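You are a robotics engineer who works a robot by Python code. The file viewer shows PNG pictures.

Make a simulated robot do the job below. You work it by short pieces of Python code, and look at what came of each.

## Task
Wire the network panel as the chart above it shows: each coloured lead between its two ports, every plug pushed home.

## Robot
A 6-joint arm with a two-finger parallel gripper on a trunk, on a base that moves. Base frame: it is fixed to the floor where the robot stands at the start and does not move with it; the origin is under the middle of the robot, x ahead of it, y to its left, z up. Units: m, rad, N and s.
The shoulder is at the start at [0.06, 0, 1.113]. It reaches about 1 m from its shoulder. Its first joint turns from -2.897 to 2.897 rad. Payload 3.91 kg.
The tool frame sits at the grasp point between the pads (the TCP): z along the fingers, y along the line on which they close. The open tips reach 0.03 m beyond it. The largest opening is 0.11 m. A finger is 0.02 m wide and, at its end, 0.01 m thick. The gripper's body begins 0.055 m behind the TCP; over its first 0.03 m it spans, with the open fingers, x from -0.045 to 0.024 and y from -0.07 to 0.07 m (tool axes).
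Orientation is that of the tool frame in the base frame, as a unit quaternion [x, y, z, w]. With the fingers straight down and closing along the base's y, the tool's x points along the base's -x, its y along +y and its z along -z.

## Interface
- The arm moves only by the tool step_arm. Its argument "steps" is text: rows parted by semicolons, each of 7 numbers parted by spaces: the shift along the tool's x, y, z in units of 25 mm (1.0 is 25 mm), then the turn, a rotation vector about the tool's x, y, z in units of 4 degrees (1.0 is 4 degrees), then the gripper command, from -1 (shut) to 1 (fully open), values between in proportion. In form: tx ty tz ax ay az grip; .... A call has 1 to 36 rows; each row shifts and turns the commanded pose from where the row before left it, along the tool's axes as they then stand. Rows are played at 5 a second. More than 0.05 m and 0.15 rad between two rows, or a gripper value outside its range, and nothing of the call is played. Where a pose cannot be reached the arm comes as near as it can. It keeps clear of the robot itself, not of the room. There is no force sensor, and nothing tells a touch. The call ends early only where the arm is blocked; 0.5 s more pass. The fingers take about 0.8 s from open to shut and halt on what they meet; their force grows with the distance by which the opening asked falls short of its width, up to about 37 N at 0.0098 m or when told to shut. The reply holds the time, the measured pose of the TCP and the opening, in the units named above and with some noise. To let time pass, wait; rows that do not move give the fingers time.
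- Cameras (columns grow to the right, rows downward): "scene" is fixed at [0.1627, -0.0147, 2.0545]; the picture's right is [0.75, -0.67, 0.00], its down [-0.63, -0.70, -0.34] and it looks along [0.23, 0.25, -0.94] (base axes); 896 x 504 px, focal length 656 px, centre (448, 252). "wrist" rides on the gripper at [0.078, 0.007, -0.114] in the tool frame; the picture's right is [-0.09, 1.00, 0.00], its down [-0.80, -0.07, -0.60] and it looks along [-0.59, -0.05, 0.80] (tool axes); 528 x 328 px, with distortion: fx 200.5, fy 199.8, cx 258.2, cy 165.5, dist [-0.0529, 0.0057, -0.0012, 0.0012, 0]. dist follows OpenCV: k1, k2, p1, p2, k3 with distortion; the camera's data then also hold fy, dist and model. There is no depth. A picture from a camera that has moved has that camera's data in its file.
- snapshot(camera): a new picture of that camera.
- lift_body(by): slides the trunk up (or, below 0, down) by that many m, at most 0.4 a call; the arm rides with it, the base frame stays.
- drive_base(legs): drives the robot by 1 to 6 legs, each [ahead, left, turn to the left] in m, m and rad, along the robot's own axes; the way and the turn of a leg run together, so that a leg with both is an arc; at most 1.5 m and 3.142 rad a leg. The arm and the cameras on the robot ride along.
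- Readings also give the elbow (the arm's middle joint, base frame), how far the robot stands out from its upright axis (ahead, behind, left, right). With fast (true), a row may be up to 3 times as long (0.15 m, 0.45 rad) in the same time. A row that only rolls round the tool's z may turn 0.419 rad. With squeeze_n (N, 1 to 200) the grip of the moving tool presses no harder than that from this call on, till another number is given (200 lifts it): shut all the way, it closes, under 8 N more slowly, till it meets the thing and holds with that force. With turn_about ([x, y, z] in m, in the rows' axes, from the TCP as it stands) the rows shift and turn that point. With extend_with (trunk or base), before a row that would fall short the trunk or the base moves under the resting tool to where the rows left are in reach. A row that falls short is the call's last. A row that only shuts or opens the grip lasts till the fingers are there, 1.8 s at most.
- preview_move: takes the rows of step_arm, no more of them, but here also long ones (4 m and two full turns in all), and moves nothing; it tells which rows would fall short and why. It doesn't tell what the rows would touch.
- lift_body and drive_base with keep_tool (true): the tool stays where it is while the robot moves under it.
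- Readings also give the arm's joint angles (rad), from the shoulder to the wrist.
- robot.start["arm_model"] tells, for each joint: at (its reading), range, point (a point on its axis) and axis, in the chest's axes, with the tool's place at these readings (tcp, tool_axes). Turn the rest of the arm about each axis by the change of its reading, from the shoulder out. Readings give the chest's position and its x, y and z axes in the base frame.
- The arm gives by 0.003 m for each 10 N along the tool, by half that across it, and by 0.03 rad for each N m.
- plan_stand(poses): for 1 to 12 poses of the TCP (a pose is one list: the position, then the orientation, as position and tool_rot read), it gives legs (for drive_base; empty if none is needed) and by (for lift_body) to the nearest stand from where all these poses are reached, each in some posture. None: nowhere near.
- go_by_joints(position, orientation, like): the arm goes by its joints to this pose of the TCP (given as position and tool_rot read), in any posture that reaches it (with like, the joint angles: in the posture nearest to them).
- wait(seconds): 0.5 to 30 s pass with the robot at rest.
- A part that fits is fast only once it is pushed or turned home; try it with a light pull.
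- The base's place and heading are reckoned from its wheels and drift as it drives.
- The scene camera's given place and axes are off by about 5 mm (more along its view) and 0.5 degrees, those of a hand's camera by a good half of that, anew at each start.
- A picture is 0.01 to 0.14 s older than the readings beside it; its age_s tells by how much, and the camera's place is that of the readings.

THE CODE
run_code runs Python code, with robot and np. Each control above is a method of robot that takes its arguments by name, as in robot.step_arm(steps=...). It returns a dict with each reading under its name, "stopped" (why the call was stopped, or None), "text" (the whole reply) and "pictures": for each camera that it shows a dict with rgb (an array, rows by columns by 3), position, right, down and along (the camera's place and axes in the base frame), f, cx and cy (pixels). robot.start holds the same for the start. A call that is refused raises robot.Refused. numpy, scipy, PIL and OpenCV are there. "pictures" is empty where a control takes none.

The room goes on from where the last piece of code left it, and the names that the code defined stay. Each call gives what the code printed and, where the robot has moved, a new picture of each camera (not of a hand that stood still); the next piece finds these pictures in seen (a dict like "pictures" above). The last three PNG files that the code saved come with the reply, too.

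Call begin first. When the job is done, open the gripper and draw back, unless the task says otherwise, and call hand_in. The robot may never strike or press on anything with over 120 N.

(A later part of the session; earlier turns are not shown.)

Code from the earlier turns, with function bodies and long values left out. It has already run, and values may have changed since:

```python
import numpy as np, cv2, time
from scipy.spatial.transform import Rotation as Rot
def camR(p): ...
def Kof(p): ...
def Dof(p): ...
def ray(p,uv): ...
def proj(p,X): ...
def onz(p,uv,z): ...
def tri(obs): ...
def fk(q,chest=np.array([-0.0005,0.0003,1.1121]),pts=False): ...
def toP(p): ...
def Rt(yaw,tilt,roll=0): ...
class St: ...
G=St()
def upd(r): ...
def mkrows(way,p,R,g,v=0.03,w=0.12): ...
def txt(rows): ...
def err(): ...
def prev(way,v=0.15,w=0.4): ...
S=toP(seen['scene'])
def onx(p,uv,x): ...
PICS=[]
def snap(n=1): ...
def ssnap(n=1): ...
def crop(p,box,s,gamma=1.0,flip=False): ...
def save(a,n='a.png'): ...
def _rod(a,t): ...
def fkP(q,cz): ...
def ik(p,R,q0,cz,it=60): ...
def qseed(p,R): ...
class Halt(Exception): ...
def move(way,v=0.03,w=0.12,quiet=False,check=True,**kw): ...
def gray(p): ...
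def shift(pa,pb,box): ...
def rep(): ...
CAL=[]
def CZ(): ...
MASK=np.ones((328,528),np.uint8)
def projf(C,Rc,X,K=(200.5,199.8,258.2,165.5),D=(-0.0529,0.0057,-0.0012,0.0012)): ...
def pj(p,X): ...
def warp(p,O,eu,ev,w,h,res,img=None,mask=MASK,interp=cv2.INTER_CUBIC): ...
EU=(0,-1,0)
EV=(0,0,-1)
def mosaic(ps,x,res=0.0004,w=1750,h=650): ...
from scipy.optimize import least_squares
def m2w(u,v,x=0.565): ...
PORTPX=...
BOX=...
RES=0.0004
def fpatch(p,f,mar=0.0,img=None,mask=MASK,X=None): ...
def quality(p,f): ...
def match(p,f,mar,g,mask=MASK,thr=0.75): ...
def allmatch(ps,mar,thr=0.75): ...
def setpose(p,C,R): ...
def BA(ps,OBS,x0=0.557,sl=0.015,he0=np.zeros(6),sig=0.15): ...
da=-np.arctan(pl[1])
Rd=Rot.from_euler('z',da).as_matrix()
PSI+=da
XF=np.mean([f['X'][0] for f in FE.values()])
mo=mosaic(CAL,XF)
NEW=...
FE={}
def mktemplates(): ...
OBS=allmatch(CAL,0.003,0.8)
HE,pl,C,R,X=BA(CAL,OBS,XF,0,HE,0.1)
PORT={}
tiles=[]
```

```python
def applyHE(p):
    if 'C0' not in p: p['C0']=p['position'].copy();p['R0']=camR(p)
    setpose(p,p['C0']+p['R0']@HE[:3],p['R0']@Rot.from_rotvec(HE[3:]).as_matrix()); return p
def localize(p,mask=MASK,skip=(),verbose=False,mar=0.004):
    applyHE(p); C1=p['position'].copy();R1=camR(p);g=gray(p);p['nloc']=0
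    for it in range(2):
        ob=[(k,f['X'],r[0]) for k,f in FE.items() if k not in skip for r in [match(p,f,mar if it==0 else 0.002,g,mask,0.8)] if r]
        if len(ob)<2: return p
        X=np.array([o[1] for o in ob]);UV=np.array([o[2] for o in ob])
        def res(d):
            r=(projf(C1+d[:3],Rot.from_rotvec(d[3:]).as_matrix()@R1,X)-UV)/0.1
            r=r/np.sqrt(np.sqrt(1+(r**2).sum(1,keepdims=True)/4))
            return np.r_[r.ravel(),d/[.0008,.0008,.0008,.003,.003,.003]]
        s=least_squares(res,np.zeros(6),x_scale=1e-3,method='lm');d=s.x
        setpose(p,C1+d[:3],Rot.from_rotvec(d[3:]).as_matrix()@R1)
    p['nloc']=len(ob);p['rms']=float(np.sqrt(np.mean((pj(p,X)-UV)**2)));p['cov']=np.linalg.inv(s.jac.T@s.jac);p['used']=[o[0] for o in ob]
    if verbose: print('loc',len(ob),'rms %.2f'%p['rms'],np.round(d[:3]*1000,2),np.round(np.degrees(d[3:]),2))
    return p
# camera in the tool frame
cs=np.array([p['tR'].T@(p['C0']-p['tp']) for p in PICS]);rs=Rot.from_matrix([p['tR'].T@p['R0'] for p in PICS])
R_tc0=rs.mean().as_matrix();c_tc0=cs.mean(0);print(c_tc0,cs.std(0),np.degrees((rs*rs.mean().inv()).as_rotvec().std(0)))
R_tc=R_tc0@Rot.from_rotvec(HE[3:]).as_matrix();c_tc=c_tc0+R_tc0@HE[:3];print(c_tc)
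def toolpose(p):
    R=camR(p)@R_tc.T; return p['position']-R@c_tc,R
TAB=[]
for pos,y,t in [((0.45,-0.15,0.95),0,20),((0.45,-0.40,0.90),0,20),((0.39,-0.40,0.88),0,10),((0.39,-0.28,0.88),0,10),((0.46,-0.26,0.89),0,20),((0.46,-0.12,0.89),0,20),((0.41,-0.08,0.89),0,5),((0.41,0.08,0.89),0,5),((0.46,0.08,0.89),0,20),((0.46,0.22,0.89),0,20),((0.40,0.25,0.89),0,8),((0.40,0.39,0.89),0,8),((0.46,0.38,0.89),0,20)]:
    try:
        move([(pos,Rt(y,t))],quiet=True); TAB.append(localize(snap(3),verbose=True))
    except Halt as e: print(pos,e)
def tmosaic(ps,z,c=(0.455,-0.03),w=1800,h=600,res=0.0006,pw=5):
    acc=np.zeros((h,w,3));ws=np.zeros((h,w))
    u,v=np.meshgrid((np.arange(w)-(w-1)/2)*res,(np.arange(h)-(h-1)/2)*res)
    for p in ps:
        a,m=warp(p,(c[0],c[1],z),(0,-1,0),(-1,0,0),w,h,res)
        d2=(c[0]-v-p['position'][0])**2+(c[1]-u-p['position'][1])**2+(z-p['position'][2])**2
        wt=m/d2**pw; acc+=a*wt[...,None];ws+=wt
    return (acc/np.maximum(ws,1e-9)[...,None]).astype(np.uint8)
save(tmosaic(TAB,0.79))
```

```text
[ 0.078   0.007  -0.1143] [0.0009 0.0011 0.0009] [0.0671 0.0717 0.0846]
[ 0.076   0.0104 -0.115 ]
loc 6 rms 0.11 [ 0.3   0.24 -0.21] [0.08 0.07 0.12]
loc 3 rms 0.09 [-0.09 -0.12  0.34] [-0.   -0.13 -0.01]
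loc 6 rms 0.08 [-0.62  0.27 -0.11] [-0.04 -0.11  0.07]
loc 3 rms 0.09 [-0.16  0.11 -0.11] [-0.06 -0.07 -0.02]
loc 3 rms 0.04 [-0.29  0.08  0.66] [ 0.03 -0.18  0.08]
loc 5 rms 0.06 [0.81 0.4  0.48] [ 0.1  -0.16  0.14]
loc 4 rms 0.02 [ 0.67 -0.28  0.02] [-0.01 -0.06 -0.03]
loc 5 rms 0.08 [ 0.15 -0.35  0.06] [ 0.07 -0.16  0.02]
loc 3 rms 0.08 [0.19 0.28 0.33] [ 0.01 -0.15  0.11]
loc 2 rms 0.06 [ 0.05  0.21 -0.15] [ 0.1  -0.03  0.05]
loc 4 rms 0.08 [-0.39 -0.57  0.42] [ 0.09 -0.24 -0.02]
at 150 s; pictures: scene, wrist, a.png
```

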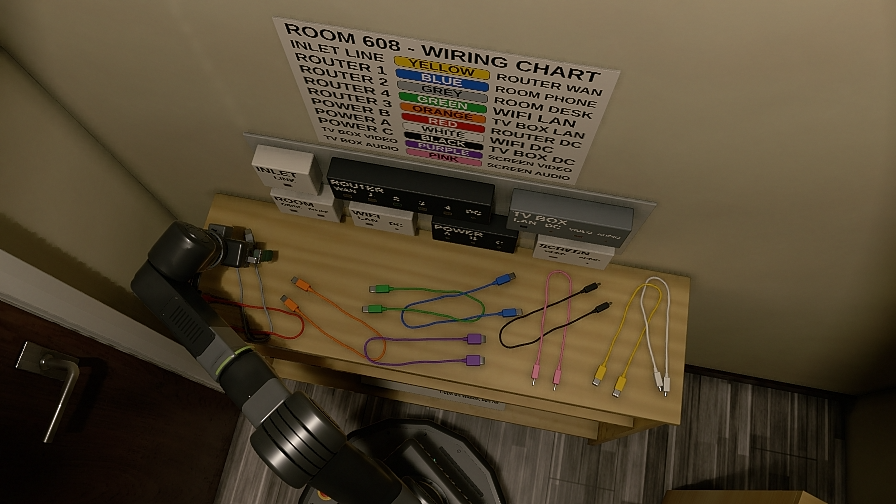

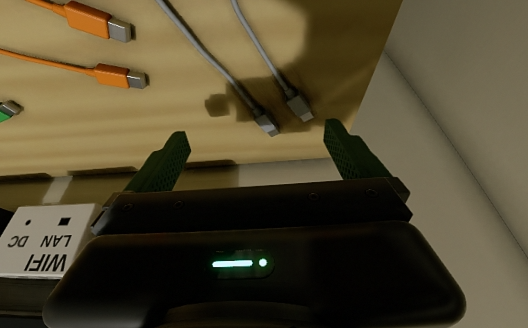

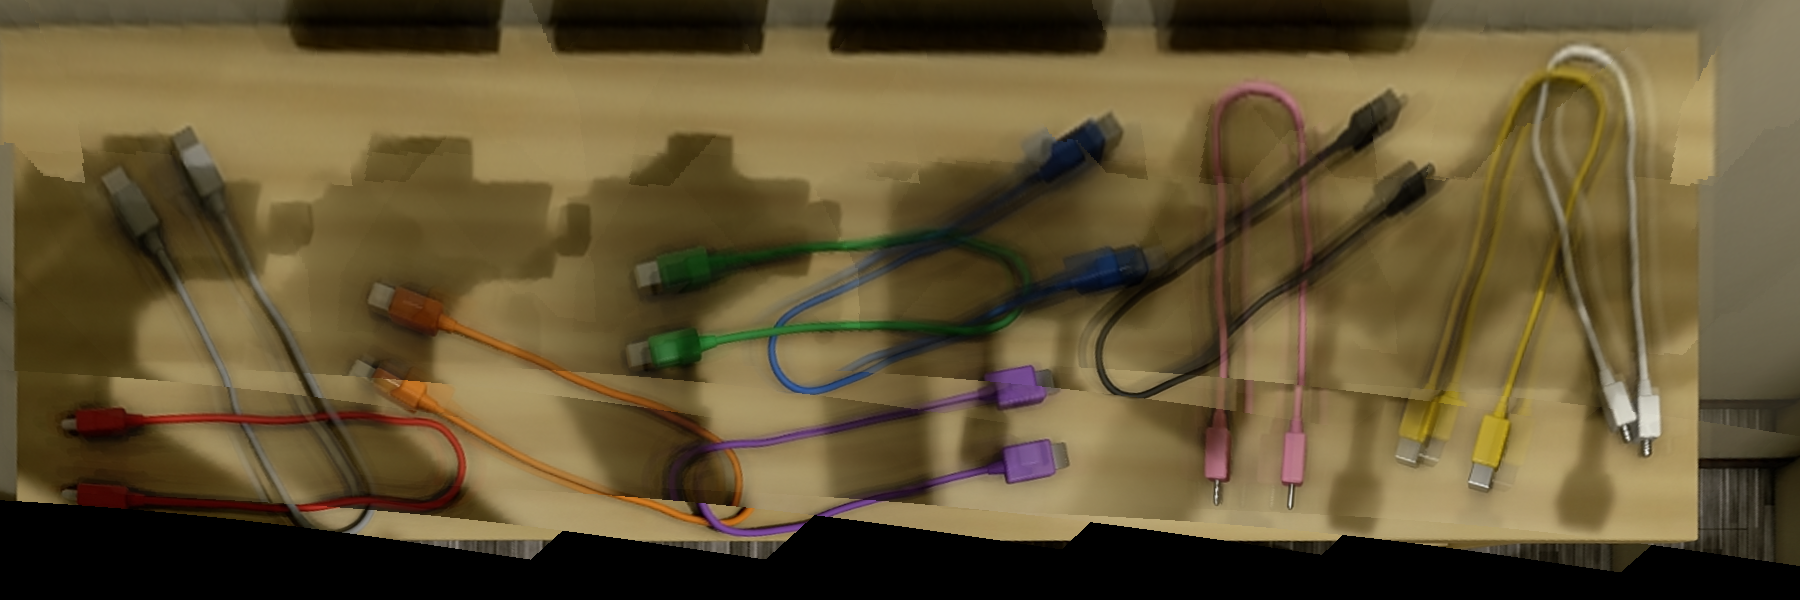

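```python
def t2w(u,v,z=0.797): return np.array([0.455-(v-299.5)*0.0006,-0.03-(u-899.5)*0.0006,z])
PL0=dict(pink1=(1217,460),pink2=(1294,462),yel1=(1420,425),yel2=(1490,445),wh=(1635,412),pur1=(1020,385),pur2=(1032,460),blu1=(1078,145),blu2=(1112,268),blk1=(1375,115),blk2=(1405,188),gr1=(680,270),gr2=(670,348),or1=(412,305),or2=(395,388),red1=(100,421),gy1=(135,210),gy2=(200,170))
def around(p,X,hw=28,s=6,gamma=0.7,flip=True):
    u,v=np.round(pj(p,X)).astype(int); return crop(p,(u-hw,v-hw,u+hw,v+hw),s,gamma,flip)
def vis(p,X,m=12):
    u,v=np.round(pj(p,X)).astype(int); return m<u<528-m and m<v<328-m and MASK[v-m:v+m,u-m:u+m].all() and (X-p['position'])@p['along']>0.03
tiles=[]
for k in ['pink1','yel2','wh','pur2','pur1','blk2','gr2','or2','or1','red1']:
    X=t2w(*PL0[k]); ps=sorted([p for p in TAB if vis(p,X)],key=lambda p:np.linalg.norm(X-p['position']))[:2]
    tiles+= [around(p,X,32,5) for p in ps]; print(k,[p['id'] for p in ps])
tiles+=[tiles[0]*0]*(20-len(tiles))
save(np.vstack([np.hstack(tiles[i:i+5]) for i in range(0,20,5)]))
```

```text
pink1 [52, 55]
yel2 [51, 52]
wh [51, 52]
pur2 [55, 52]
pur1 [55, 57]
blk2 [54, 49]
gr2 [57, 56]
or2 [59, 61]
or1 [58, 61]
red1 [60, 59]
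at 150 s; pictures: a.png
```

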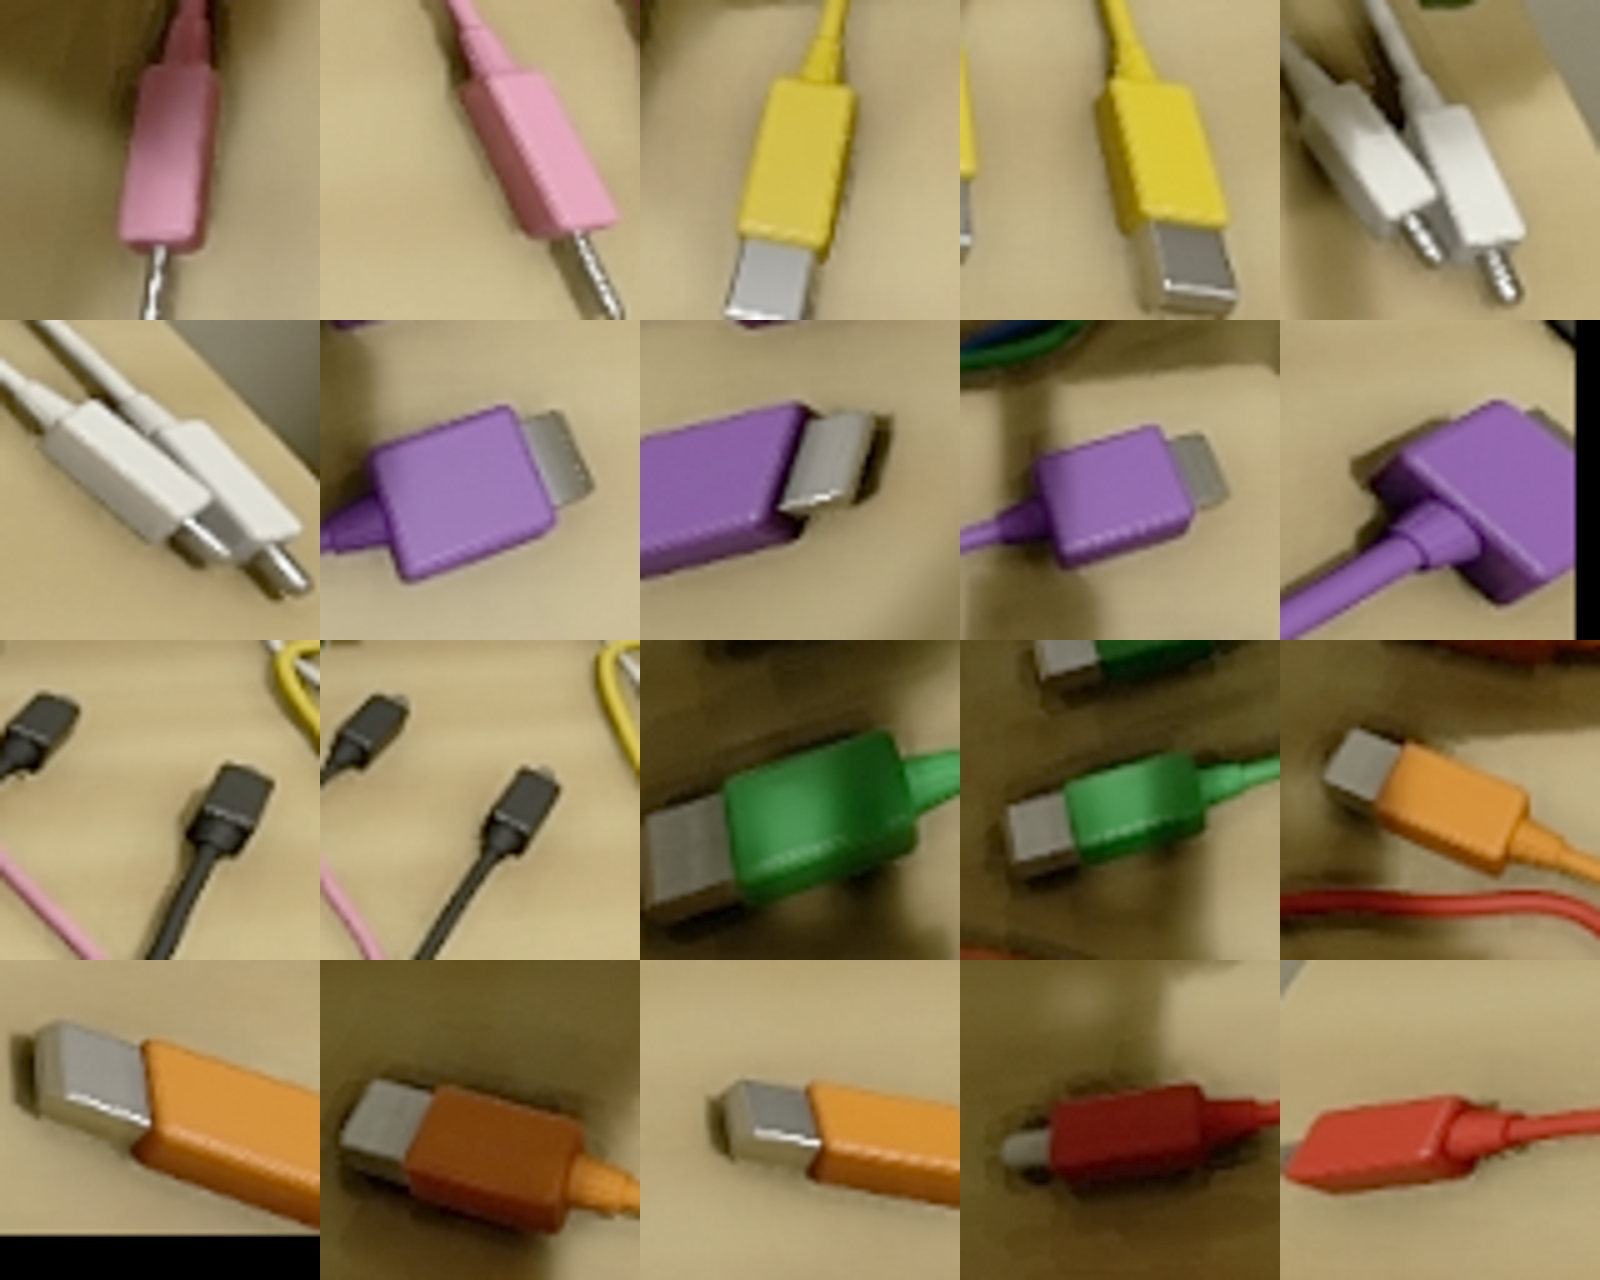

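```python
from scipy.optimize import minimize
from scipy import ndimage as ndi
# dims: L,W,H (body), l,w,h (tip), round
DIM=dict(rj=[.026,.015,.012,.012,.0117,.008,0],dc=[.026,.012,.012,.010,.0055,.0055,1],au=[.028,.012,.012,.014,.0035,.0035,1],hd=[.026,.021,.011,.009,.014,.0045,0])
KIND=dict(yellow='rj',blue='rj',grey='rj',green='rj',orange='rj',red='dc',white='dc',black='dc',purple='hd',pink='au')
def hitbox(P,c,lo,hi):
    d=c-P; d=np.where(np.abs(d)<1e-9,1e-9,d); t1=(lo-P)/d;t2=(hi-P)/d
    a=np.minimum(t1,t2).max(1);b=np.maximum(t1,t2).min(1); return (b>np.maximum(a,0)+1e-5)
def boxedges(lo,hi,r,c,n=9):
    out=[];s=np.linspace(0.06,0.94,n)
    for ax in range(3):
        i,j=[k for k in range(3) if k!=ax]
        for si in(-1,1):
            for sj in(-1,1):
                P=np.zeros((n,3));P[:,ax]=lo[ax]+r+s*(hi[ax]-lo[ax]-2*r)
                P[:,i]=hi[i]-r if si>0 else lo[i]+r;P[:,j]=hi[j]-r if sj>0 else lo[j]+r
                v=c-P[n//2];a=v[i]*si;b=v[j]*sj
                if a>0 and b>0: ni,nj,w=0.7071,0.7071,0.4
                elif a<=0 and b<=0: ni,nj,w=0.7071,0.7071,0
                else: h=np.hypot(a,b);ni,nj,w=abs(b)/h,abs(a)/h,1
                P[:,i]+=si*ni*r;P[:,j]+=sj*nj*r;T=np.zeros((n,3));T[:,ax]=1
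                out.append((P,T,np.full(n,w*(hi[ax]-lo[ax])/0.015)))
    return [np.concatenate(x) for x in zip(*out)]
def model(D,c,rb=0.0012):
    L,W,H,l,w,h,rnd=D;lo=np.array([-L,-W/2,-H/2]);hi=np.array([0,W/2,H/2])
    P,T,wt=boxedges(lo,hi,rb,c)
    if rnd:
        n=9;v=c[1:]/np.linalg.norm(c[1:]);nn=np.array([-v[1],v[0]]);xs=np.linspace(0.0005,l-0.001,n)
        P2=np.concatenate([np.c_[xs,np.tile(s*nn*w/2,(n,1))] for s in(-1,1)]);T2=np.tile([1.,0,0],(2*n,1))
        a=np.linspace(-0.9,0.9,5);sg=1 if c[0]<l else -1
        e=np.cos(a)[:,None]*v*sg+np.sin(a)[:,None]*nn; te=-np.sin(a)[:,None]*v*sg+np.cos(a)[:,None]*nn
        P2=np.r_[P2,np.c_[np.full(5,l-0.0003),e*(w/2-0.0004)]];T2=np.r_[T2,np.c_[np.zeros(5),te]];w2=np.full(len(P2),0.7)
    else:
        P2,T2,w2=boxedges(np.array([-0.0008,-w/2,-h/2]),np.array([l,w/2,h/2]),0.0008,c); w2=w2*(P2[:,0]>0.0005)
        wt=wt*~hitbox(P,c,np.array([0,-w/2,-h/2]),np.array([l,w/2,h/2]))
    w2=w2*~hitbox(P2,c,lo-0.0002,hi+0.0002)
    part=np.r_[np.zeros(len(P)),np.ones(len(P2))]
    P=np.r_[P,P2];T=np.r_[T,T2];wt=np.r_[wt,w2]
    wt=wt*~hitbox(P,c,np.array([-L-0.025,-0.004,-0.004]),np.array([-L-0.0005,0.004,0.004]))
    return P,T,wt,part
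def grads(p,sig=0.6):
    if p.get('gsig')!=sig:
        a=(p['rgb'].astype(np.float32)/255)**0.7
        lab=np.stack([a.mean(2),1.2*(a[...,0]-a[...,1]),1.2*(a[...,2]-a[...,1])],-1)
        p['lab']=cv2.GaussianBlur(cv2.resize(lab,None,fx=3,fy=3,interpolation=cv2.INTER_CUBIC),(0,0),sig*3);p['gsig']=sig
    return p['lab']
def samp(im,uv):
    u=(uv*3+1).astype(np.float32); x0=np.clip(u[:,0],0,im.shape[1]-1.001);y0=np.clip(u[:,1],0,im.shape[0]-1.001)
    i=x0.astype(int);j=y0.astype(int);a=(x0-i)[:,None];b=(y0-j)[:,None]
    return im[j,i]*(1-a)*(1-b)+im[j,i+1]*a*(1-b)+im[j+1,i]*(1-a)*b+im[j+1,i+1]*a*b
def pjf(p):
    C=np.array(p['position']);R=camR(p)
    if 'dist' in p: return lambda X:projf(C,R,X)
    return lambda X:projf(C,R,X,(p['f'],p['f'],p['cx'],p['cy']),(0,0,0,0))
def escore(p,D,t,R,sig=0.6,wfix=None,mask=None):
    P,T,w,part=model(D,R.T@(p['position']-t))
    if wfix is not None: w=wfix
    k=w>0;f=pjf(p);X=P[k]@R.T+t;uv=f(X);d=f(X+T[k]@R.T*1e-4)-uv;d/=np.linalg.norm(d,axis=1,keepdims=True)+1e-12;n=d[:,::-1]*[1,-1]
    im=grads(p,sig);g=np.linalg.norm(samp(im,uv+0.4*n)-samp(im,uv-0.4*n),axis=1)
    ww=w[k]
    if mask is not None: ww=ww*mask[np.clip(uv[:,1].round().astype(int),0,mask.shape[0]-1),np.clip(uv[:,0].round().astype(int),0,mask.shape[1]-1)]
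    return (np.sqrt(g+0.003)*ww).sum()/w.sum()
def Rp(yaw,pitch=0,roll=0): return Rot.from_euler('ZYX',[yaw,-pitch,roll],degrees=True).as_matrix()
def overlay(p,D,t,R,hw=28,s=6,gamma=0.7,flip=None,extra=(),cen=None):
    flip=('dist' in p) if flip is None else flip
    c=np.round(pj(p,t-R[:,0]*0.008 if cen is None else cen)).astype(int);a=crop(p,(c[0]-hw,c[1]-hw,c[0]+hw,c[1]+hw),s,gamma)
    P,T,w,part=model(D,R.T@(p['position']-t));uv=(pj(p,P[w>0]@R.T+t)-(c-hw)+0.5)*s-0.5
    for (u,v),pt in zip(uv,part[w>0]): cv2.circle(a,(int(u*16),int(v*16)),16,(0,255,255) if pt==0 else (255,0,0),-1,cv2.LINE_AA,4)
    for X,col in extra:
        for u,v in (pj(p,np.reshape(X,(-1,3)))-(c-hw)+0.5)*s-0.5: cv2.circle(a,(int(u*16),int(v*16)),16,col,-1,cv2.LINE_AA,4)
    return np.ascontiguousarray(a[::-1,::-1]) if flip else a
def grid(tiles,n=5):
    h=max(t.shape[0] for t in tiles);w=max(t.shape[1] for t in tiles)
    tiles=[np.pad(t,((0,h-t.shape[0]),(0,w-t.shape[1]),(0,0))) for t in tiles];n=min(n,len(tiles))
    tiles=tiles+[tiles[0]*0]*(-len(tiles)%n); return np.vstack([np.hstack(tiles[i:i+n]) for i in range(0,len(tiles),n)])
# rough triangulation from the tiles: front top corners
def tile2uv(k,pid,u,v):
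    p=PICS[pid];c=np.round(pj(p,t2w(*PL0[k]))).astype(int); return p,(c[0]+32-(u%320+0.5)/5-0.5,c[1]+32-(v%320+0.5)/5-0.5)
for ob in [[('yel2',51,741,236),('yel2',52,1140,218)],[('yel2',51,822,246),('yel2',52,1224,222)],[('yel2',51,775,81),('yel2',52,1113,82)],[('pink1',52,122,232),('pink1',55,565,230)],[('pink1',52,148,68),('pink1',55,476,80)],[('gr2',57,725,778),('gr2',56,1065,792)]]:
    print(tri([tile2uv(*o) for o in ob]))
```

```text
(array([ 0.3521, -0.3754,  0.8084]), [0.0003749959374343344, 0.00037499593743445275])
(array([ 0.3488, -0.388 ,  0.8105]), [0.0004370520129712599, 0.0004370520129711546])
(array([ 0.3759, -0.3819,  0.8109]), [0.0002589034490187896, 0.0002589034490187064])
(array([ 0.3437, -0.2191,  0.8097]), [0.0002989304193486325, 0.00029893041934864])
(array([ 0.3698, -0.2197,  0.8079]), [0.0002779072091766942, 0.0002779072091767167])
(array([0.4368, 0.122 , 0.7806]), [0.0005437132793568957, 0.0005437132793569229])
at 150 s; pictures: none, as the robot has not moved
```

```python
ZT=0.797
def fit_table(ps,kind,x,y,yaw,z=None,rng=0.006,arng=10,freez=False,D=None,mask=MASK):
    D=DIM[kind] if D is None else D; z0=ZT+D[2]/2 if z is None else z
    def sc(v,sig): 
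        t=np.array([x+v[0]*1e-3,y+v[1]*1e-3,z0+(v[3]*1e-3 if len(v)>3 else 0)]);R=Rp(yaw+v[2]*2)
        return -sum(escore(p,D,t,R,sig,mask=mask if 'dist' in p else None) for p in ps)
    g=np.arange(-rng*1e3,rng*1e3+.1,1.5)
    c=sorted([(sc((a,b,0),0.9),a,b) for a in g for b in g])[:3]
    best=None
    for _,a,b in c:
        v0=np.r_[a,b,0,[0]*freez]
        s=minimize(sc,v0,args=(0.9,),method='Nelder-Mead',options=dict(initial_simplex=np.r_[[v0],v0+np.eye(len(v0))],xatol=0.1,fatol=1e-3))
        if best is None or s.fun<best.fun: best=s
    v0=best.x;s=minimize(sc,v0,args=(0.5,),method='Nelder-Mead',options=dict(initial_simplex=np.r_[[v0],v0+0.4*np.eye(len(v0))],xatol=0.02,fatol=1e-4));v=s.x
    return np.array([x+v[0]*1e-3,y+v[1]*1e-3,z0+(v[3]*1e-3 if freez else 0)]),yaw+v[2]*2,-s.fun/len(ps)
INI=dict(yel2=('rj',0.3505,-0.3815,166),pink1=('au',0.3437,-0.2235,179),pink2=('au',0.345,-0.267,178),pur2=('hd',0.362,-0.123,-78),or2=('rj',0.408,0.285,64),gr2=('rj',0.423,0.122,99),red1=('dc',0.381,0.461,92),wh=('dc',0.375,-0.473,180))
t0=time.time();FIT={};tiles=[]
for k,(kind,x,y,yaw) in INI.items():
    X=np.array([x,y,0.803]); ps=sorted([p for p in TAB if vis(p,X,20)],key=lambda p:np.linalg.norm(X-p['position']))[:3]
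    t,yw,s=fit_table(ps,kind,x,y,yaw,freez=True); FIT[k]=(kind,ps,t,yw); print(k,t,round(yw,1),round(s,3),[p['id'] for p in ps],round(time.time()-t0))
    tiles+=[overlay(p,DIM[kind],t,Rp(yw),36,5) for p in ps[:2]]
save(grid(tiles,4))
```

```text
yel2 [ 0.3494 -0.3812  0.8064] 163.5 0.292 [51, 52] 2
pink1 [ 0.343  -0.2247  0.8052] 179.9 0.261 [52, 51, 55] 5
pink2 [ 0.3402 -0.2653  0.8046] 175.8 0.268 [52, 51, 55] 7
pur2 [ 0.3577 -0.1168  0.8056] -78.7 0.322 [55, 52, 56] 10
or2 [0.4015 0.2804 0.8056] 61.4 0.274 [61, 59, 56] 13
gr2 [0.4158 0.1161 0.8064] 102.0 0.284 [57, 58, 56] 17
red1 [0.3738 0.4568 0.8074] 92.4 0.288 [60, 59] 19
wh [ 0.3644 -0.4685  0.8069] 178.2 0.266 [51, 52] 21
at 150 s; pictures: a.png
```

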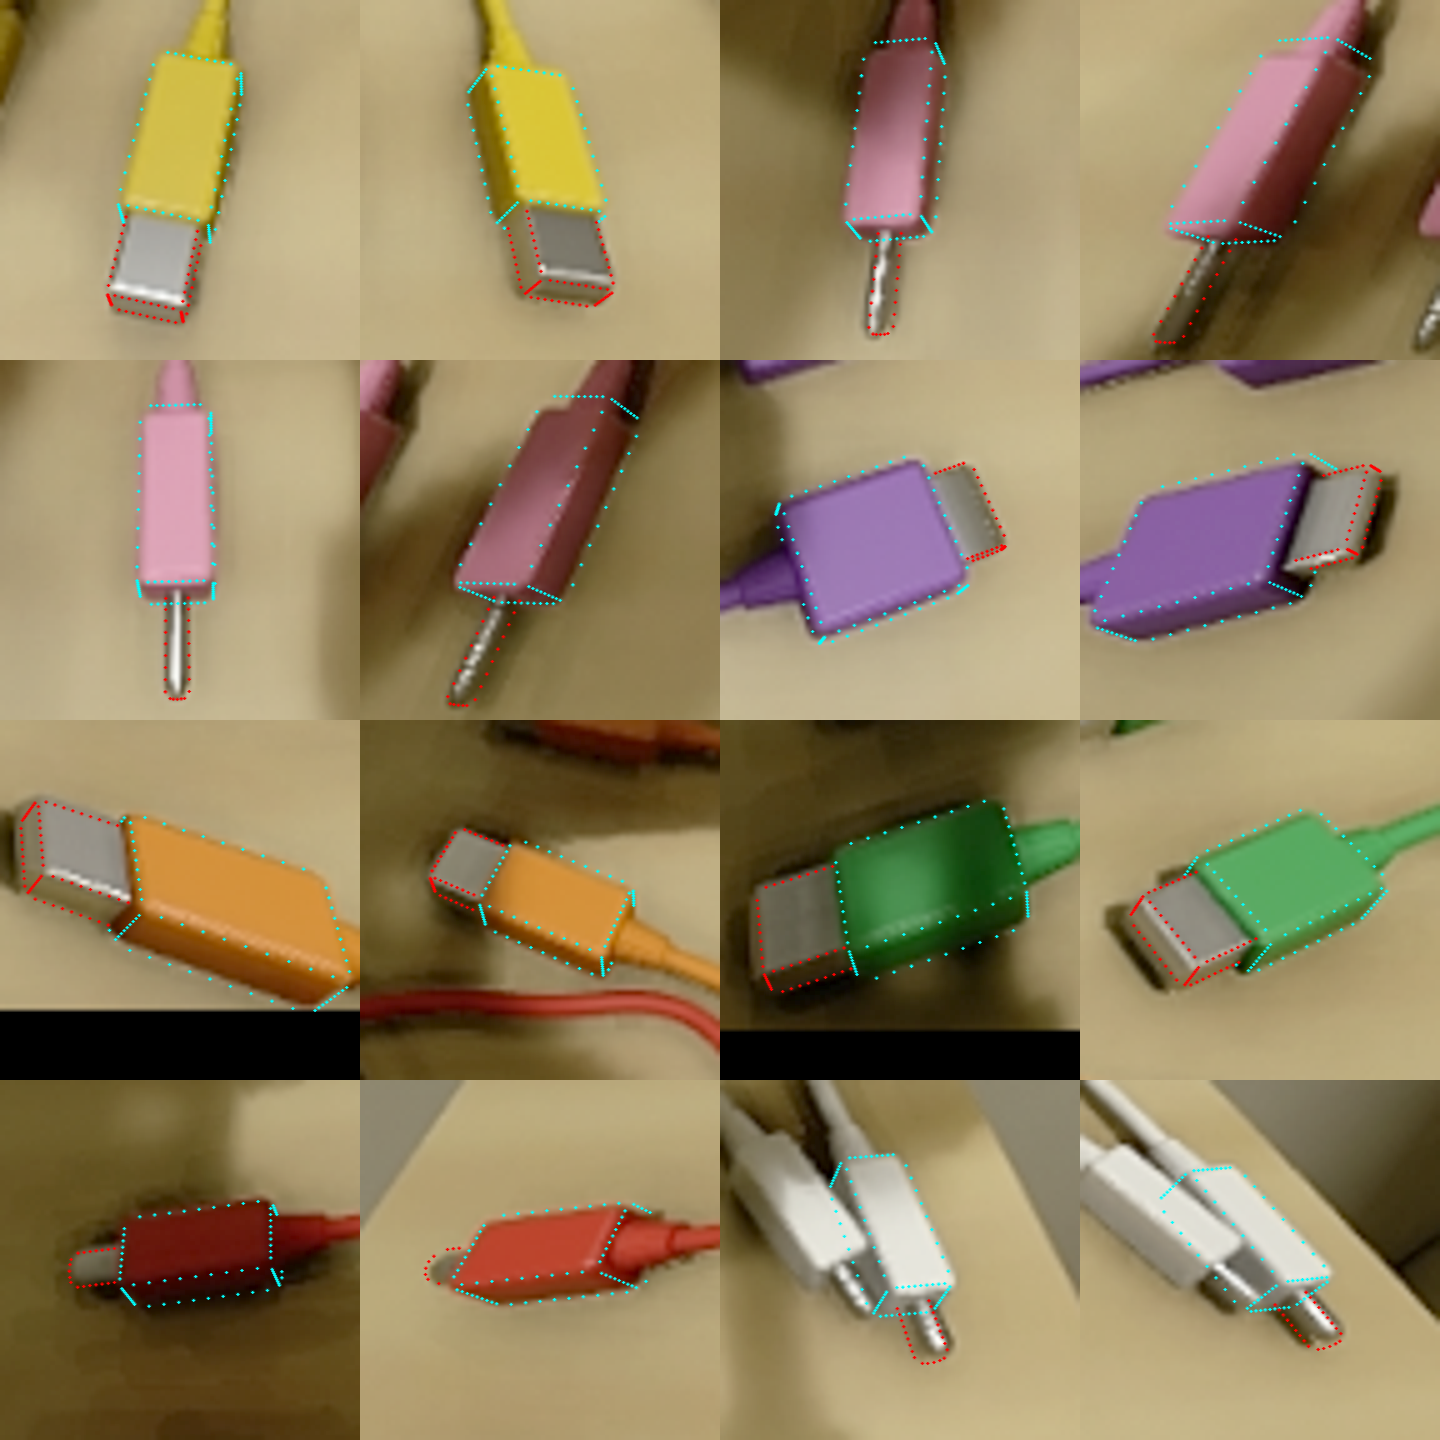

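```python
INI2=dict(yel1=('rj',0.362,-0.336,160),pur1=('hd',0.404,-0.112,-78),or1=('rj',0.452,0.270,68),gr1=('rj',0.463,0.112,97),red2=('dc',0.331,0.456,90),blu2=('rj',0.468,-0.168,-82))
for k,(kind,x,y,yaw) in INI2.items():
    X=np.array([x,y,0.806]); ps=sorted([p for p in TAB if vis(p,X,16)],key=lambda p:np.linalg.norm(X-p['position']))[:3]
    if len(ps)<2: continue
    t,yw,s=fit_table(ps,kind,x,y,yaw,z=0.806,freez=True,rng=0.009); FIT[k]=(kind,ps,t,yw); print(k,t,round(yw,1),round(s,3),[p['id'] for p in ps])
def fitdims(kind):
    items=[[p,t.copy(),yw,t.copy()] for k,(kd,ps,t,yw) in FIT.items() if kd==kind and k!='wh' for p in ps if np.linalg.norm(p['position']-t)<0.2]
    D=np.array(DIM[kind],float)
    for it in range(4):
        for e in items:
            p,t,yw,t0=e;w=model(D,Rp(yw).T@(p['position']-t))[2]
            f=lambda v:-escore(p,D,t+v[:3]*1e-3,Rp(yw+v[3]),0.45,w)+0.002*np.sum(((t-t0)*1e3+v[:3])**2)
            v=minimize(f,np.zeros(4),method='Nelder-Mead',options=dict(initial_simplex=np.r_[np.zeros((1,4)),0.4*np.eye(4)],xatol=0.03,fatol=1e-4)).x
            e[1]=t+v[:3]*1e-3;e[2]=yw+v[3]
        ws=[model(D,Rp(yw).T@(p['position']-t))[2] for p,t,yw,_ in items]
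        def mk(v):
            E=D.copy();E[:6]+=v*1e-3
            if E[6]: E[5]=E[4]
            return E
        f=lambda v:-sum(escore(p,mk(v),t,Rp(yw),0.45,w) for (p,t,yw,_),w in zip(items,ws))
        D=mk(minimize(f,np.zeros(6),method='Nelder-Mead',options=dict(initial_simplex=np.r_[np.zeros((1,6)),-0.7*np.eye(6)],xatol=0.03,fatol=1e-4)).x)
    print(kind,len(items),np.round(D*1000,2),np.mean([e[1][2] for e in items]));return D,items
tiles=[];DF={}
for kind in DIM:
    D,items=fitdims(kind);DF[kind]=D
    items.sort(key=lambda e:np.linalg.norm(e[0]['position']-e[1]))
    tiles+=[overlay(p,D,t,Rp(yw),36,5) for p,t,yw,_ in items[:3]]
save(grid(tiles,4))
```

```text
yel1 [ 0.3638 -0.3424  0.8056] 163.1 0.282 [51, 52]
pur1 [ 0.3993 -0.1115  0.8057] -78.6 0.324 [55, 52, 56]
or1 [0.4433 0.2699 0.8064] 70.2 0.257 [58, 61, 59]
gr1 [0.4599 0.1119 0.8046] 99.8 0.261 [57, 58, 56]
blu2 [ 0.4647 -0.1692  0.8064] -75.1 0.28 [54, 53, 49]
rj 4 [26.41 14.95 10.59 11.82 12.06  9.01  0.  ] 0.8061847126002873
numpy/_core/fromnumeric.py:3860: RuntimeWarning: Mean of empty slice.
  return _methods._mean(a, axis=axis, dtype=dtype,
numpy/_core/_methods.py:144: RuntimeWarning: invalid value encountered in scalar divide
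  ret = ret.dtype.type(ret / rcount)
dc 0 [  26.    12.    12.    10.     5.5    5.5 1000. ] nan
au 2 [  27.15   11.79    9.71   13.18    3.75    3.75 1000.  ] 0.8048168313241862
hd 1 [26.31 19.79 11.24  8.98 13.99  3.96  0.  ] 0.8055838191295717
at 150 s; pictures: a.png
```

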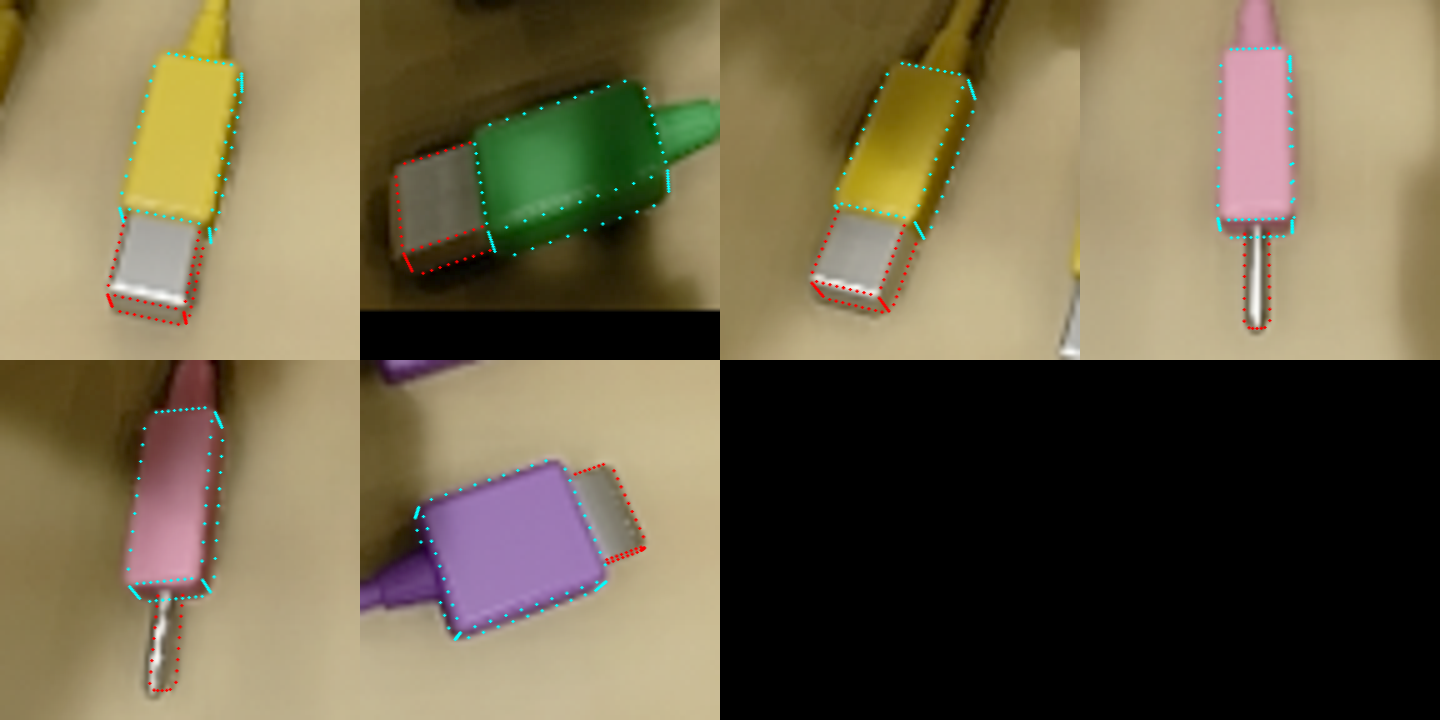

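```python
DIM=dict(rj=[.026,.015,.011,.012,.0117,.008,0],dc=[.026,.012,.012,.010,.0055,.0055,1],au=[.026,.011,.011,.014,.0035,.0035,1],hd=[.026,.020,.010,.009,.014,.0045,0]);ZT=0.800
avg=np.mean([p['rgb'].astype(float) for p in CAL+TAB],0).astype(np.uint8)
def toolcam(p):
    q={k:p[k] for k in('f','fy','cx','cy','dist','rgb')}; setpose(q,c_tc.copy(),R_tc); return q
tc=toolcam(CAL[0]);tc['rgb']=(255*(avg/255.)**0.6).astype(np.uint8)
tiles=[]
for y in(-0.055,0.055):
    a,m=warp(tc,(0,y,0.0),(1,0,0),(0,0,1),401,601,0.00015)
    for k in range(-30,31,10):
        cv2.line(a,(int(200+k/0.15),0),(int(200+k/0.15),600),(255,255,0) if k else (255,0,0),1)
    for k in range(-40,41,10): cv2.line(a,(0,int(300+k/0.15)),(400,int(300+k/0.15)),(255,255,0) if k else (255,0,0),1)
    tiles.append(a)
save(np.hstack(tiles+[np.pad(crop(tc,(130,110,380,200),3),((0,331),(0,0),(0,0)))]))
```

```text
at 150 s; pictures: a.png
```

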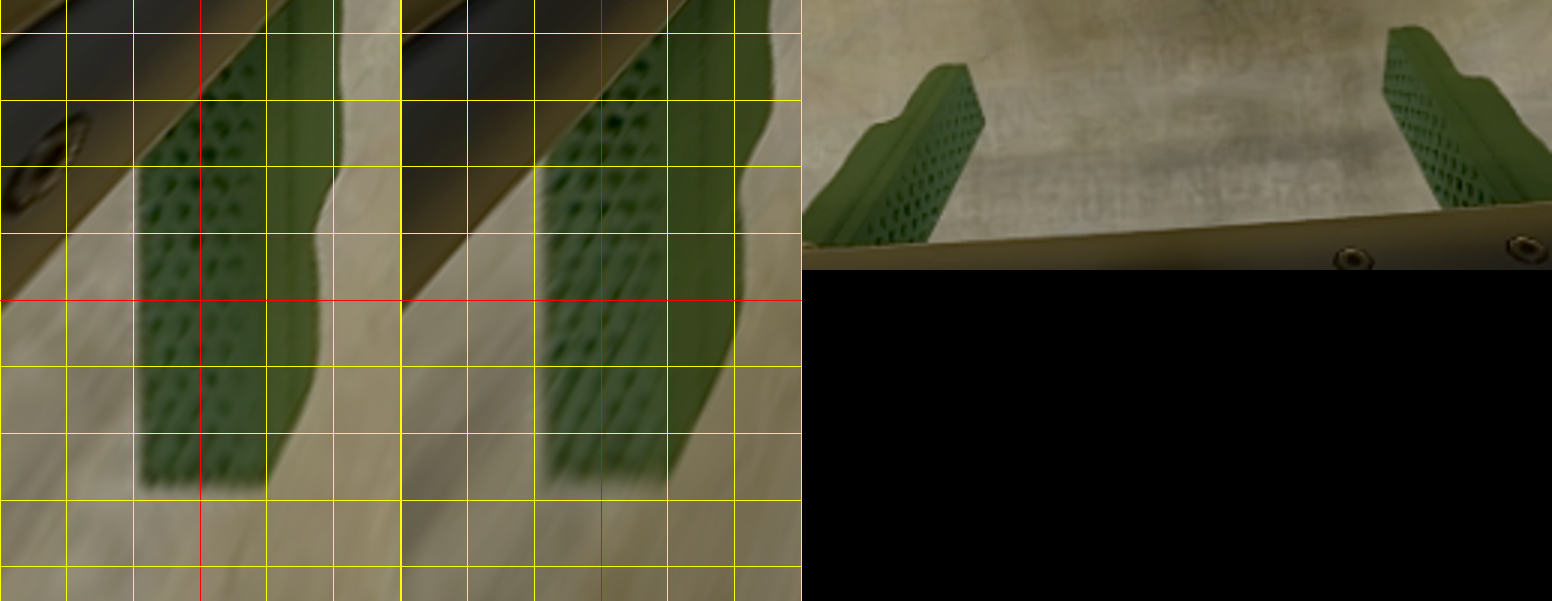

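```python
SA=toP(robot.start['pictures']['scene']); SB=ssnap(4)
def scal(p):
    if 'SCAM' in globals(): setpose(p,SCAM[0].copy(),SCAM[1].copy())
    return p
XS=[];US=[]
for k,(kind,ps,t,yw) in FIT.items():
    if k=='wh' or k=='red2': continue
    src=SA if k not in('red1',) else toP(S) if False else SA
    if k.startswith('red'): continue
    t2,y2,s=fit_table([SA],kind,t[0],t[1],yw,z=t[2],rng=0.015); XS.append(t);US.append(pj(SA,t2)); print(k,np.round((t2-t)*1000,1),round(y2-yw,1),round(s,2))
g=gray(SA)
for k,f in FE.items():
    if f['port']: continue
    r=match(SA,f,0.03,g,thr=0.5)
    if r and k[0]=='t' : print(k,np.round(r[0]-pj(SA,f['X']),1),round(r[1],2)); XS.append(f['X']);US.append(r[0])
XS=np.array(XS);US=np.array(US);C1=SA['position'].copy();R1=camR(SA)
def res(d):
    r=(projf(C1+d[:3],Rot.from_rotvec(d[3:]).as_matrix()@R1,XS,(SA['f'],SA['f'],448,252),(0,0,0,0))-US)/0.4
    r=r/np.sqrt(np.sqrt(1+(r**2).sum(1,keepdims=True)/4))
    return np.r_[r.ravel(),d/[.007,.007,.01,.01,.01,.01]]
s=least_squares(res,np.zeros(6),x_scale=1e-3);d=s.x;print(d,np.round(s.fun[:-6].reshape(-1,2)*.4,1).tolist())
SCAM=(C1+d[:3],Rot.from_rotvec(d[3:]).as_matrix()@R1)
def topview(p,z=0.806,c=(0.45,-0.02),w=1500,h=500,res=0.0007,gamma=0.7):
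    a,m=warp(p,(c[0],c[1],z),(0,-1,0),(-1,0,0),w,h,res); a=(255*(a/255.)**gamma).astype(np.uint8)
    for y in np.arange(-0.6,0.61,0.05):
        u=int(round((c[1]-y)/res+(w-1)/2))
        cv2.putText(a,'%d'%round(y*100),(u-10,h-4),0,0.45,(255,255,255),1,cv2.LINE_AA)
        for x in np.arange(0.25,0.66,0.05):
            v=int(round((c[0]-x)/res+(h-1)/2)); cv2.drawMarker(a,(u,v),(255,255,255),0,7,1)
    for x in np.arange(0.25,0.66,0.05): cv2.putText(a,'%d'%round(x*100),(2,int(round((c[0]-x)/res+(h-1)/2))+4),0,0.45,(255,255,255),1,cv2.LINE_AA)
    return a
save(topview(scal(SA)))
```

```text
yel2 [ 9.4 -3.4  0. ] -0.7 0.31
pink1 [ 6.6 -4.3  0. ] -3.0 0.31
pink2 [ 7.9 -4.8  0. ] -1.3 0.31
pur2 [ 3.3 -4.9  0. ] 0.3 0.34
or2 [-1.6 -6.5  0. ] 0.7 0.28
gr2 [ 1.2 -5.7  0. ] -1.6 0.34
yel1 [ 8.5 -2.9  0. ] -0.9 0.31
pur1 [ 2.9 -4.7  0. ] -0.6 0.33
or1 [-1.5 -6.5  0. ] -0.4 0.28
gr1 [ 0.1 -5.1  0. ] 1.0 0.34
blu2 [ 3.4 -2.1  0. ] 3.5 0.33
t0 [1.7 2.3] 0.89
t1 [1.7 2. ] 0.73
t2 [0.9 1.1] 0.69
t3 [1.2 1.1] 0.82
t4 [1.3 0.9] 0.61
t5 [ 0.8 -1.3] 0.89
t6 [ 0.7 -1.6] 0.85
t7 [1.9 2. ] 0.73
t8 [1.8 1.7] 0.82
t9 [1.6 0.8] 0.89
t10 [1.6 0.7] 0.8
t11 [ 1.3 -0.3] 0.77
t12 [ 1.2 -0.5] 0.86
t13 [ 1.3 -0.7] 0.59
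t14 [ 1.1 -1.7] 0.65
t15 [ 1.1 -1.9] 0.62
t16 [ 1.1 -2.1] 0.65
[-0.0015  0.0024  0.0072  0.0043  0.0031 -0.0129] [[0.1, 0.7], [-0.0, 0.4], [-0.3, 0.6], [0.0, -0.5], [0.2, -0.1], [-0.2, 0.2], [0.3, 0.6], [-0.1, -0.5], [-0.2, -0.1], [-0.1, -0.3], [0.5, -0.4], [0.1, 0.2], [-0.0, 0.2], [0.5, 0.2], [0.2, 0.1], [0.0, 0.1], [0.0, -0.0], [-0.0, -0.1], [-0.1, -0.0], [-0.0, 0.0], [0.0, 0.0], [-0.0, -0.0], [0.0, -0.1], [0.1, -0.1], [-0.1, -0.1], [-0.1, -0.2], [-0.1, -0.3], [-0.2, -0.2]]
at 150 s; pictures: a.png
```

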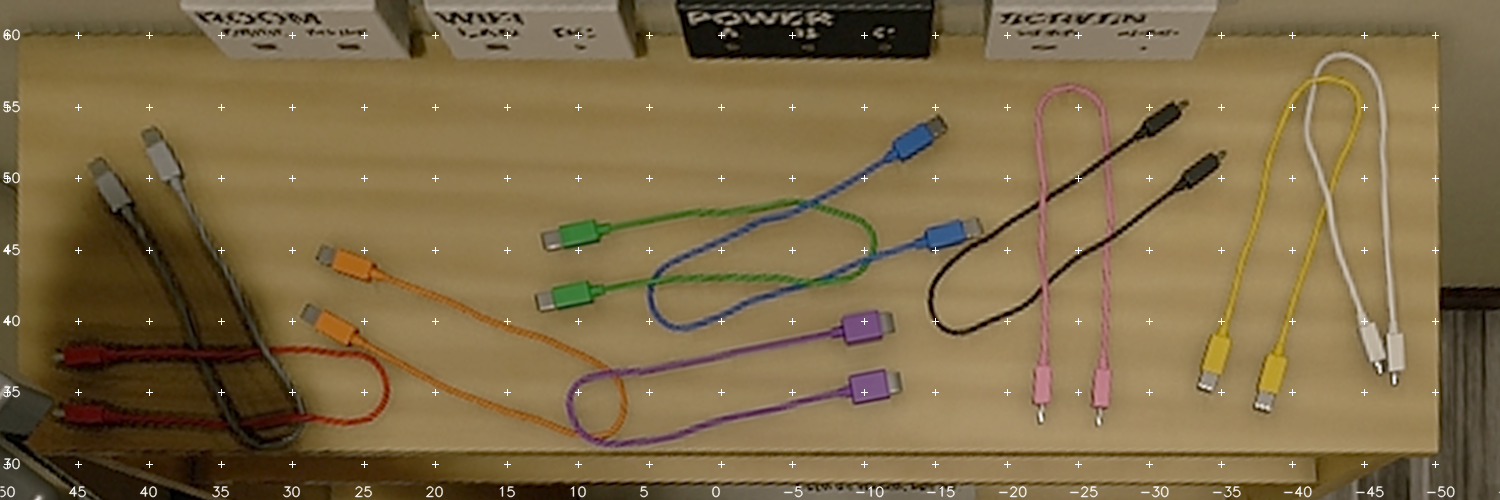

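```python
OBST=[('wall',(0.598,-2,0),(1,2,3)),('boxes',(0.558,-0.32,0.874),(1,0.322,1.078)),('table',(0.305,-0.505,0.0),(1,0.495,0.800)),('left',(-1,0.60,0),(1,1,3))]
def _bx(lo,hi,n):
    g=np.stack(np.meshgrid(*[np.linspace(a,b,k) for a,b,k in zip(lo,hi,n)]),-1).reshape(-1,3);return np.c_[g,np.zeros(len(g))]
BODY=np.r_[_bx((-0.015,-0.07,-0.085),(0.024,0.07,-0.055),(2,9,2)),_bx((-0.045,-0.03,-0.085),(-0.045,0.03,-0.055),(1,5,2)),_bx((-0.05,-0.03,-0.125),(-0.05,0.03,-0.1),(1,5,2)),_bx((-0.03,-0.065,-0.13),(0.035,0.065,-0.1),(2,7,2)),[[0.082,0.008,-0.125,0.028],[0,0,-0.15,0.045]]]
def clearance(p,R,q):
    _,_,P,A=fkP(q,CZ()); e=P[4]+A[4]*((P[5]-P[4])@A[4])
    S=np.r_[np.c_[BODY[:,:3]@R.T+p,BODY[:,3]],[np.r_[P[5],0.06],np.r_[e,0.06],np.r_[P[3],0.09]],[np.r_[P[4]+(e-P[4])*s,0.06] for s in(0,.33,.66)],[np.r_[P[1]+(P[3]-P[1])*s,0.09] for s in(0.2,.5,.75)]]
    best=(1,'',0)
    for n,lo,hi in OBST:
        d=np.maximum(np.array(lo)-S[:,:3],S[:,:3]-np.array(hi));dist=np.linalg.norm(np.maximum(d,0),axis=1)+np.minimum(d.max(1),0)-S[:,3]
        i=dist.argmin()
        if dist[i]<best[0]: best=(dist[i],n,int(i-len(BODY)))
    return best
def chk(way,v=0.03,w=0.12,verbose=True):
    _,poses=mkrows(way,G.cp,G.cR,G.grip,v,w);q=G.q.copy();best=(1,);qs=[];sm=1
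    for p,R,g in poses:
        q,e,s=ik(p,R,q,CZ());qs.append(q);sm=min(sm,s)
        if e>1e-3: print('ik fails',p);return -1
        best=min(best,clearance(p,R,q))
    qs=np.array(qs)
    if verbose: print('clear %.3f %s %d'%best,'sv %.3f'%sm,'qmin',np.round(qs.min(0),2),'qmax',np.round(qs.max(0),2))
    return best[0]
def go(way,minc=0.004,**kw):
    c=chk(way,verbose=False)
    if c<minc: chk(way); raise Halt('clearance')
    return move(way,**kw)
def gv(o): return float(np.clip(o/0.055-1,-1,1))
TILT=32;ZTIP=0.0275
def grasp_pose(t,yaw,kind,tilt=None,back=0.0025,clr=0.0012,ztab=None):
    tilt=TILT if tilt is None else tilt;R=Rt(yaw,tilt);d=Rp(yaw)[:,0]
    zt=(t[2]-DIM[kind][2]/2) if ztab is None else ztab
    c=np.array([t[0],t[1],zt+clr])-d*(back+0.02*np.cos(np.radians(tilt)))
    return c-R@np.array([0.01,0,ZTIP]),R
def yawpath(p0,y0,p1,y1,tilt0=None,tilt1=None,g=None,n=None):
    tilt0=TILT if tilt0 is None else tilt0;tilt1=TILT if tilt1 is None else tilt1
    n=n or max(1,int(np.ceil(abs(y1-y0)/6.5)))
    return [(np.array(p0)+(np.array(p1)-p0)*s,Rt(y0+(y1-y0)*s,tilt0+(tilt1-tilt0)*s),g) for s in np.arange(1,n+1)/n]
t=FIT['pink2'][2].copy();t[2]=ZT+0.0055;yaw=175.8-360
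gp,gR=grasp_pose(t,yaw,'au');print(gp)
way=[((0.43,0.35,0.98),Rt(0,15),gv(0.035)),((0.42,-0.25,0.98),Rt(0,15))]+yawpath((0.42,-0.25,0.98),0,(0.36,-0.26,0.95),yaw,15,15)+[(gp+[0,0,0.04],gR)]
chk(way)
way2=[((0.43,0.35,0.98),Rt(0,15),gv(0.035)),((0.42,-0.25,0.98),Rt(0,15))]+yawpath((0.42,-0.25,0.98),0,(0.36,-0.26,0.95),yaw+360,15,15)+[(gp+[0,0,0.04],gR)]
chk(way2)
```

```text
[ 0.3657 -0.2672  0.8298]
clear 0.002 boxes 1 sv 0.125 qmin [-1.64  0.01  0.    0.89 -0.28  1.43 -0.41] qmax [-0.22  0.51  0.    1.37  0.11  1.95  2.82]
clear 0.002 boxes 1 sv 0.125 qmin [-1.64  0.01  0.    0.89 -0.28  1.43 -3.5 ] qmax [-0.11  0.51  0.    1.37  0.27  1.98  1.01]
at 150 s; pictures: none, as the robot has not moved
```

```python
go([((0.43,0.35,0.98),Rt(0,15),gv(0.035)),((0.42,-0.2,1.0),Rt(0,15))])
for y,ro in[(-90,80),(-90,-80),(-70,70),(-70,-70)]:
    way=[((0.33,-0.32,1.15),Rt(y,60)),((0.33,-0.32,1.25),Rt(y,90,ro))]
    print(y,ro);chk(way)
```

```text
at [ 0.4212 -0.2007  0.9999] err [ 1.23 -0.66 -0.1 ] [ 0.08 -0.41  0.18] open 0.0345
-90 80
clear 0.114 boxes -41 sv 0.127 qmin [-0.44 -0.06  0.    1.24 -1.51  1.29 -0.19] qmax [-0.35  0.06  0.    1.38  0.02  1.54  2.74]
-90 -80
clear 0.114 boxes -41 sv 0.127 qmin [-0.44 -0.06  0.    1.24 -1.51  1.32 -0.19] qmax [-0.35  0.06  0.    1.36  0.02  1.54  1.23]
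-70 70
clear 0.117 boxes -41 sv 0.103 qmin [-0.36 -0.17  0.    1.24 -1.36  0.9  -0.2 ] qmax [-0.3   0.06  0.    1.46  0.03  1.53  2.46]
-70 -70
clear 0.117 boxes -41 sv 0.104 qmin [-0.37 -0.15  0.    1.24 -1.36  0.9  -0.2 ] qmax [-0.29  0.06  0.    1.46  0.03  1.53  0.94]
at 156 s; pictures: scene, wrist
```

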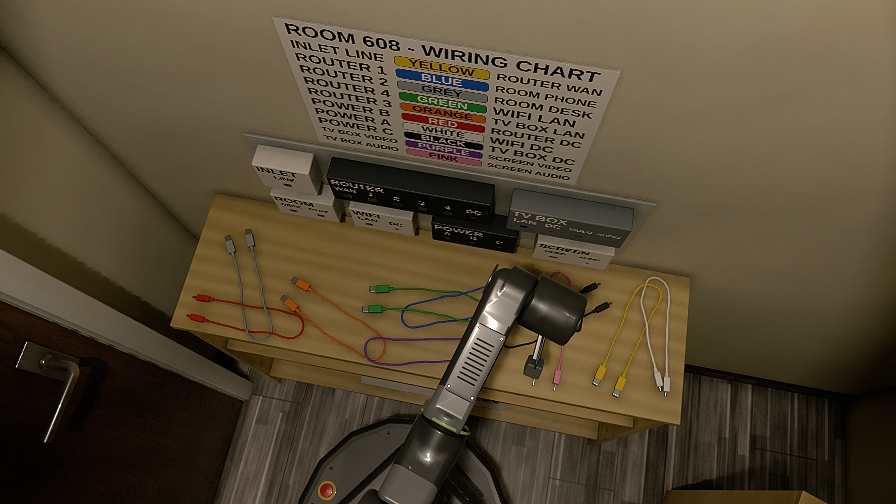

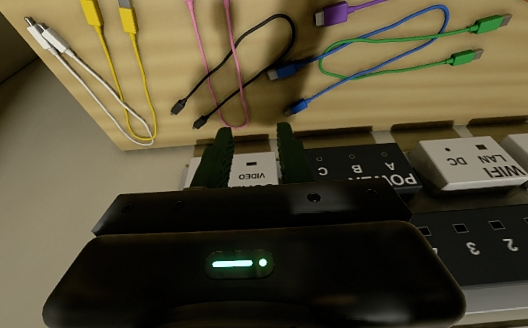

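```python
pt=np.array([0.33,-0.40,1.25]);vd=pt+[0,0.08,0]-SCAM[0];vd/=np.linalg.norm(vd)
R0=Rt(-90,90,-80);yv=vd*np.sign(vd@R0[:,1]);zv=np.array([0,-1,0.]);zv-=yv*(zv@yv);zv/=np.linalg.norm(zv);Rs=np.array([np.cross(yv,zv),yv,zv]).T
way=[((0.34,-0.36,1.15),Rt(-90,60)),(pt,Rs)];chk(way);go(way)
sp=scal(ssnap(3))
a,m=warp(sp,G.p-0.11*G.R[:,2],G.R[:,2],G.R[:,0],1000,600,0.00035);a=(255*(a/255.)**0.6).astype(np.uint8)
for z in range(-280,61,20):
    u=int(499.5+(z+110)/0.35);cv2.putText(a,str(z),(u-12,595),0,0.4,(255,255,255),1)
    for x in range(-100,101,20): cv2.drawMarker(a,(u,int(299.5+x/0.35)),(0,255,255),0,6,1)
for x in range(-100,101,20): cv2.putText(a,str(x),(2,int(303+x/0.35)),0,0.4,(255,255,255),1)
save(a)
```

```text
clear 0.114 boxes -41 sv 0.119 qmin [-0.36 -0.03  0.    1.23 -1.8   1.08 -0.2 ] qmax [-0.09  0.11  0.    1.42  0.02  1.54  1.17]
at [ 0.3293 -0.3976  1.2511] err [-0.7   2.36  1.1 ] [ 0.13  0.12 -0.  ] open 0.0345
at 162 s; pictures: scene, wrist, a.png
```

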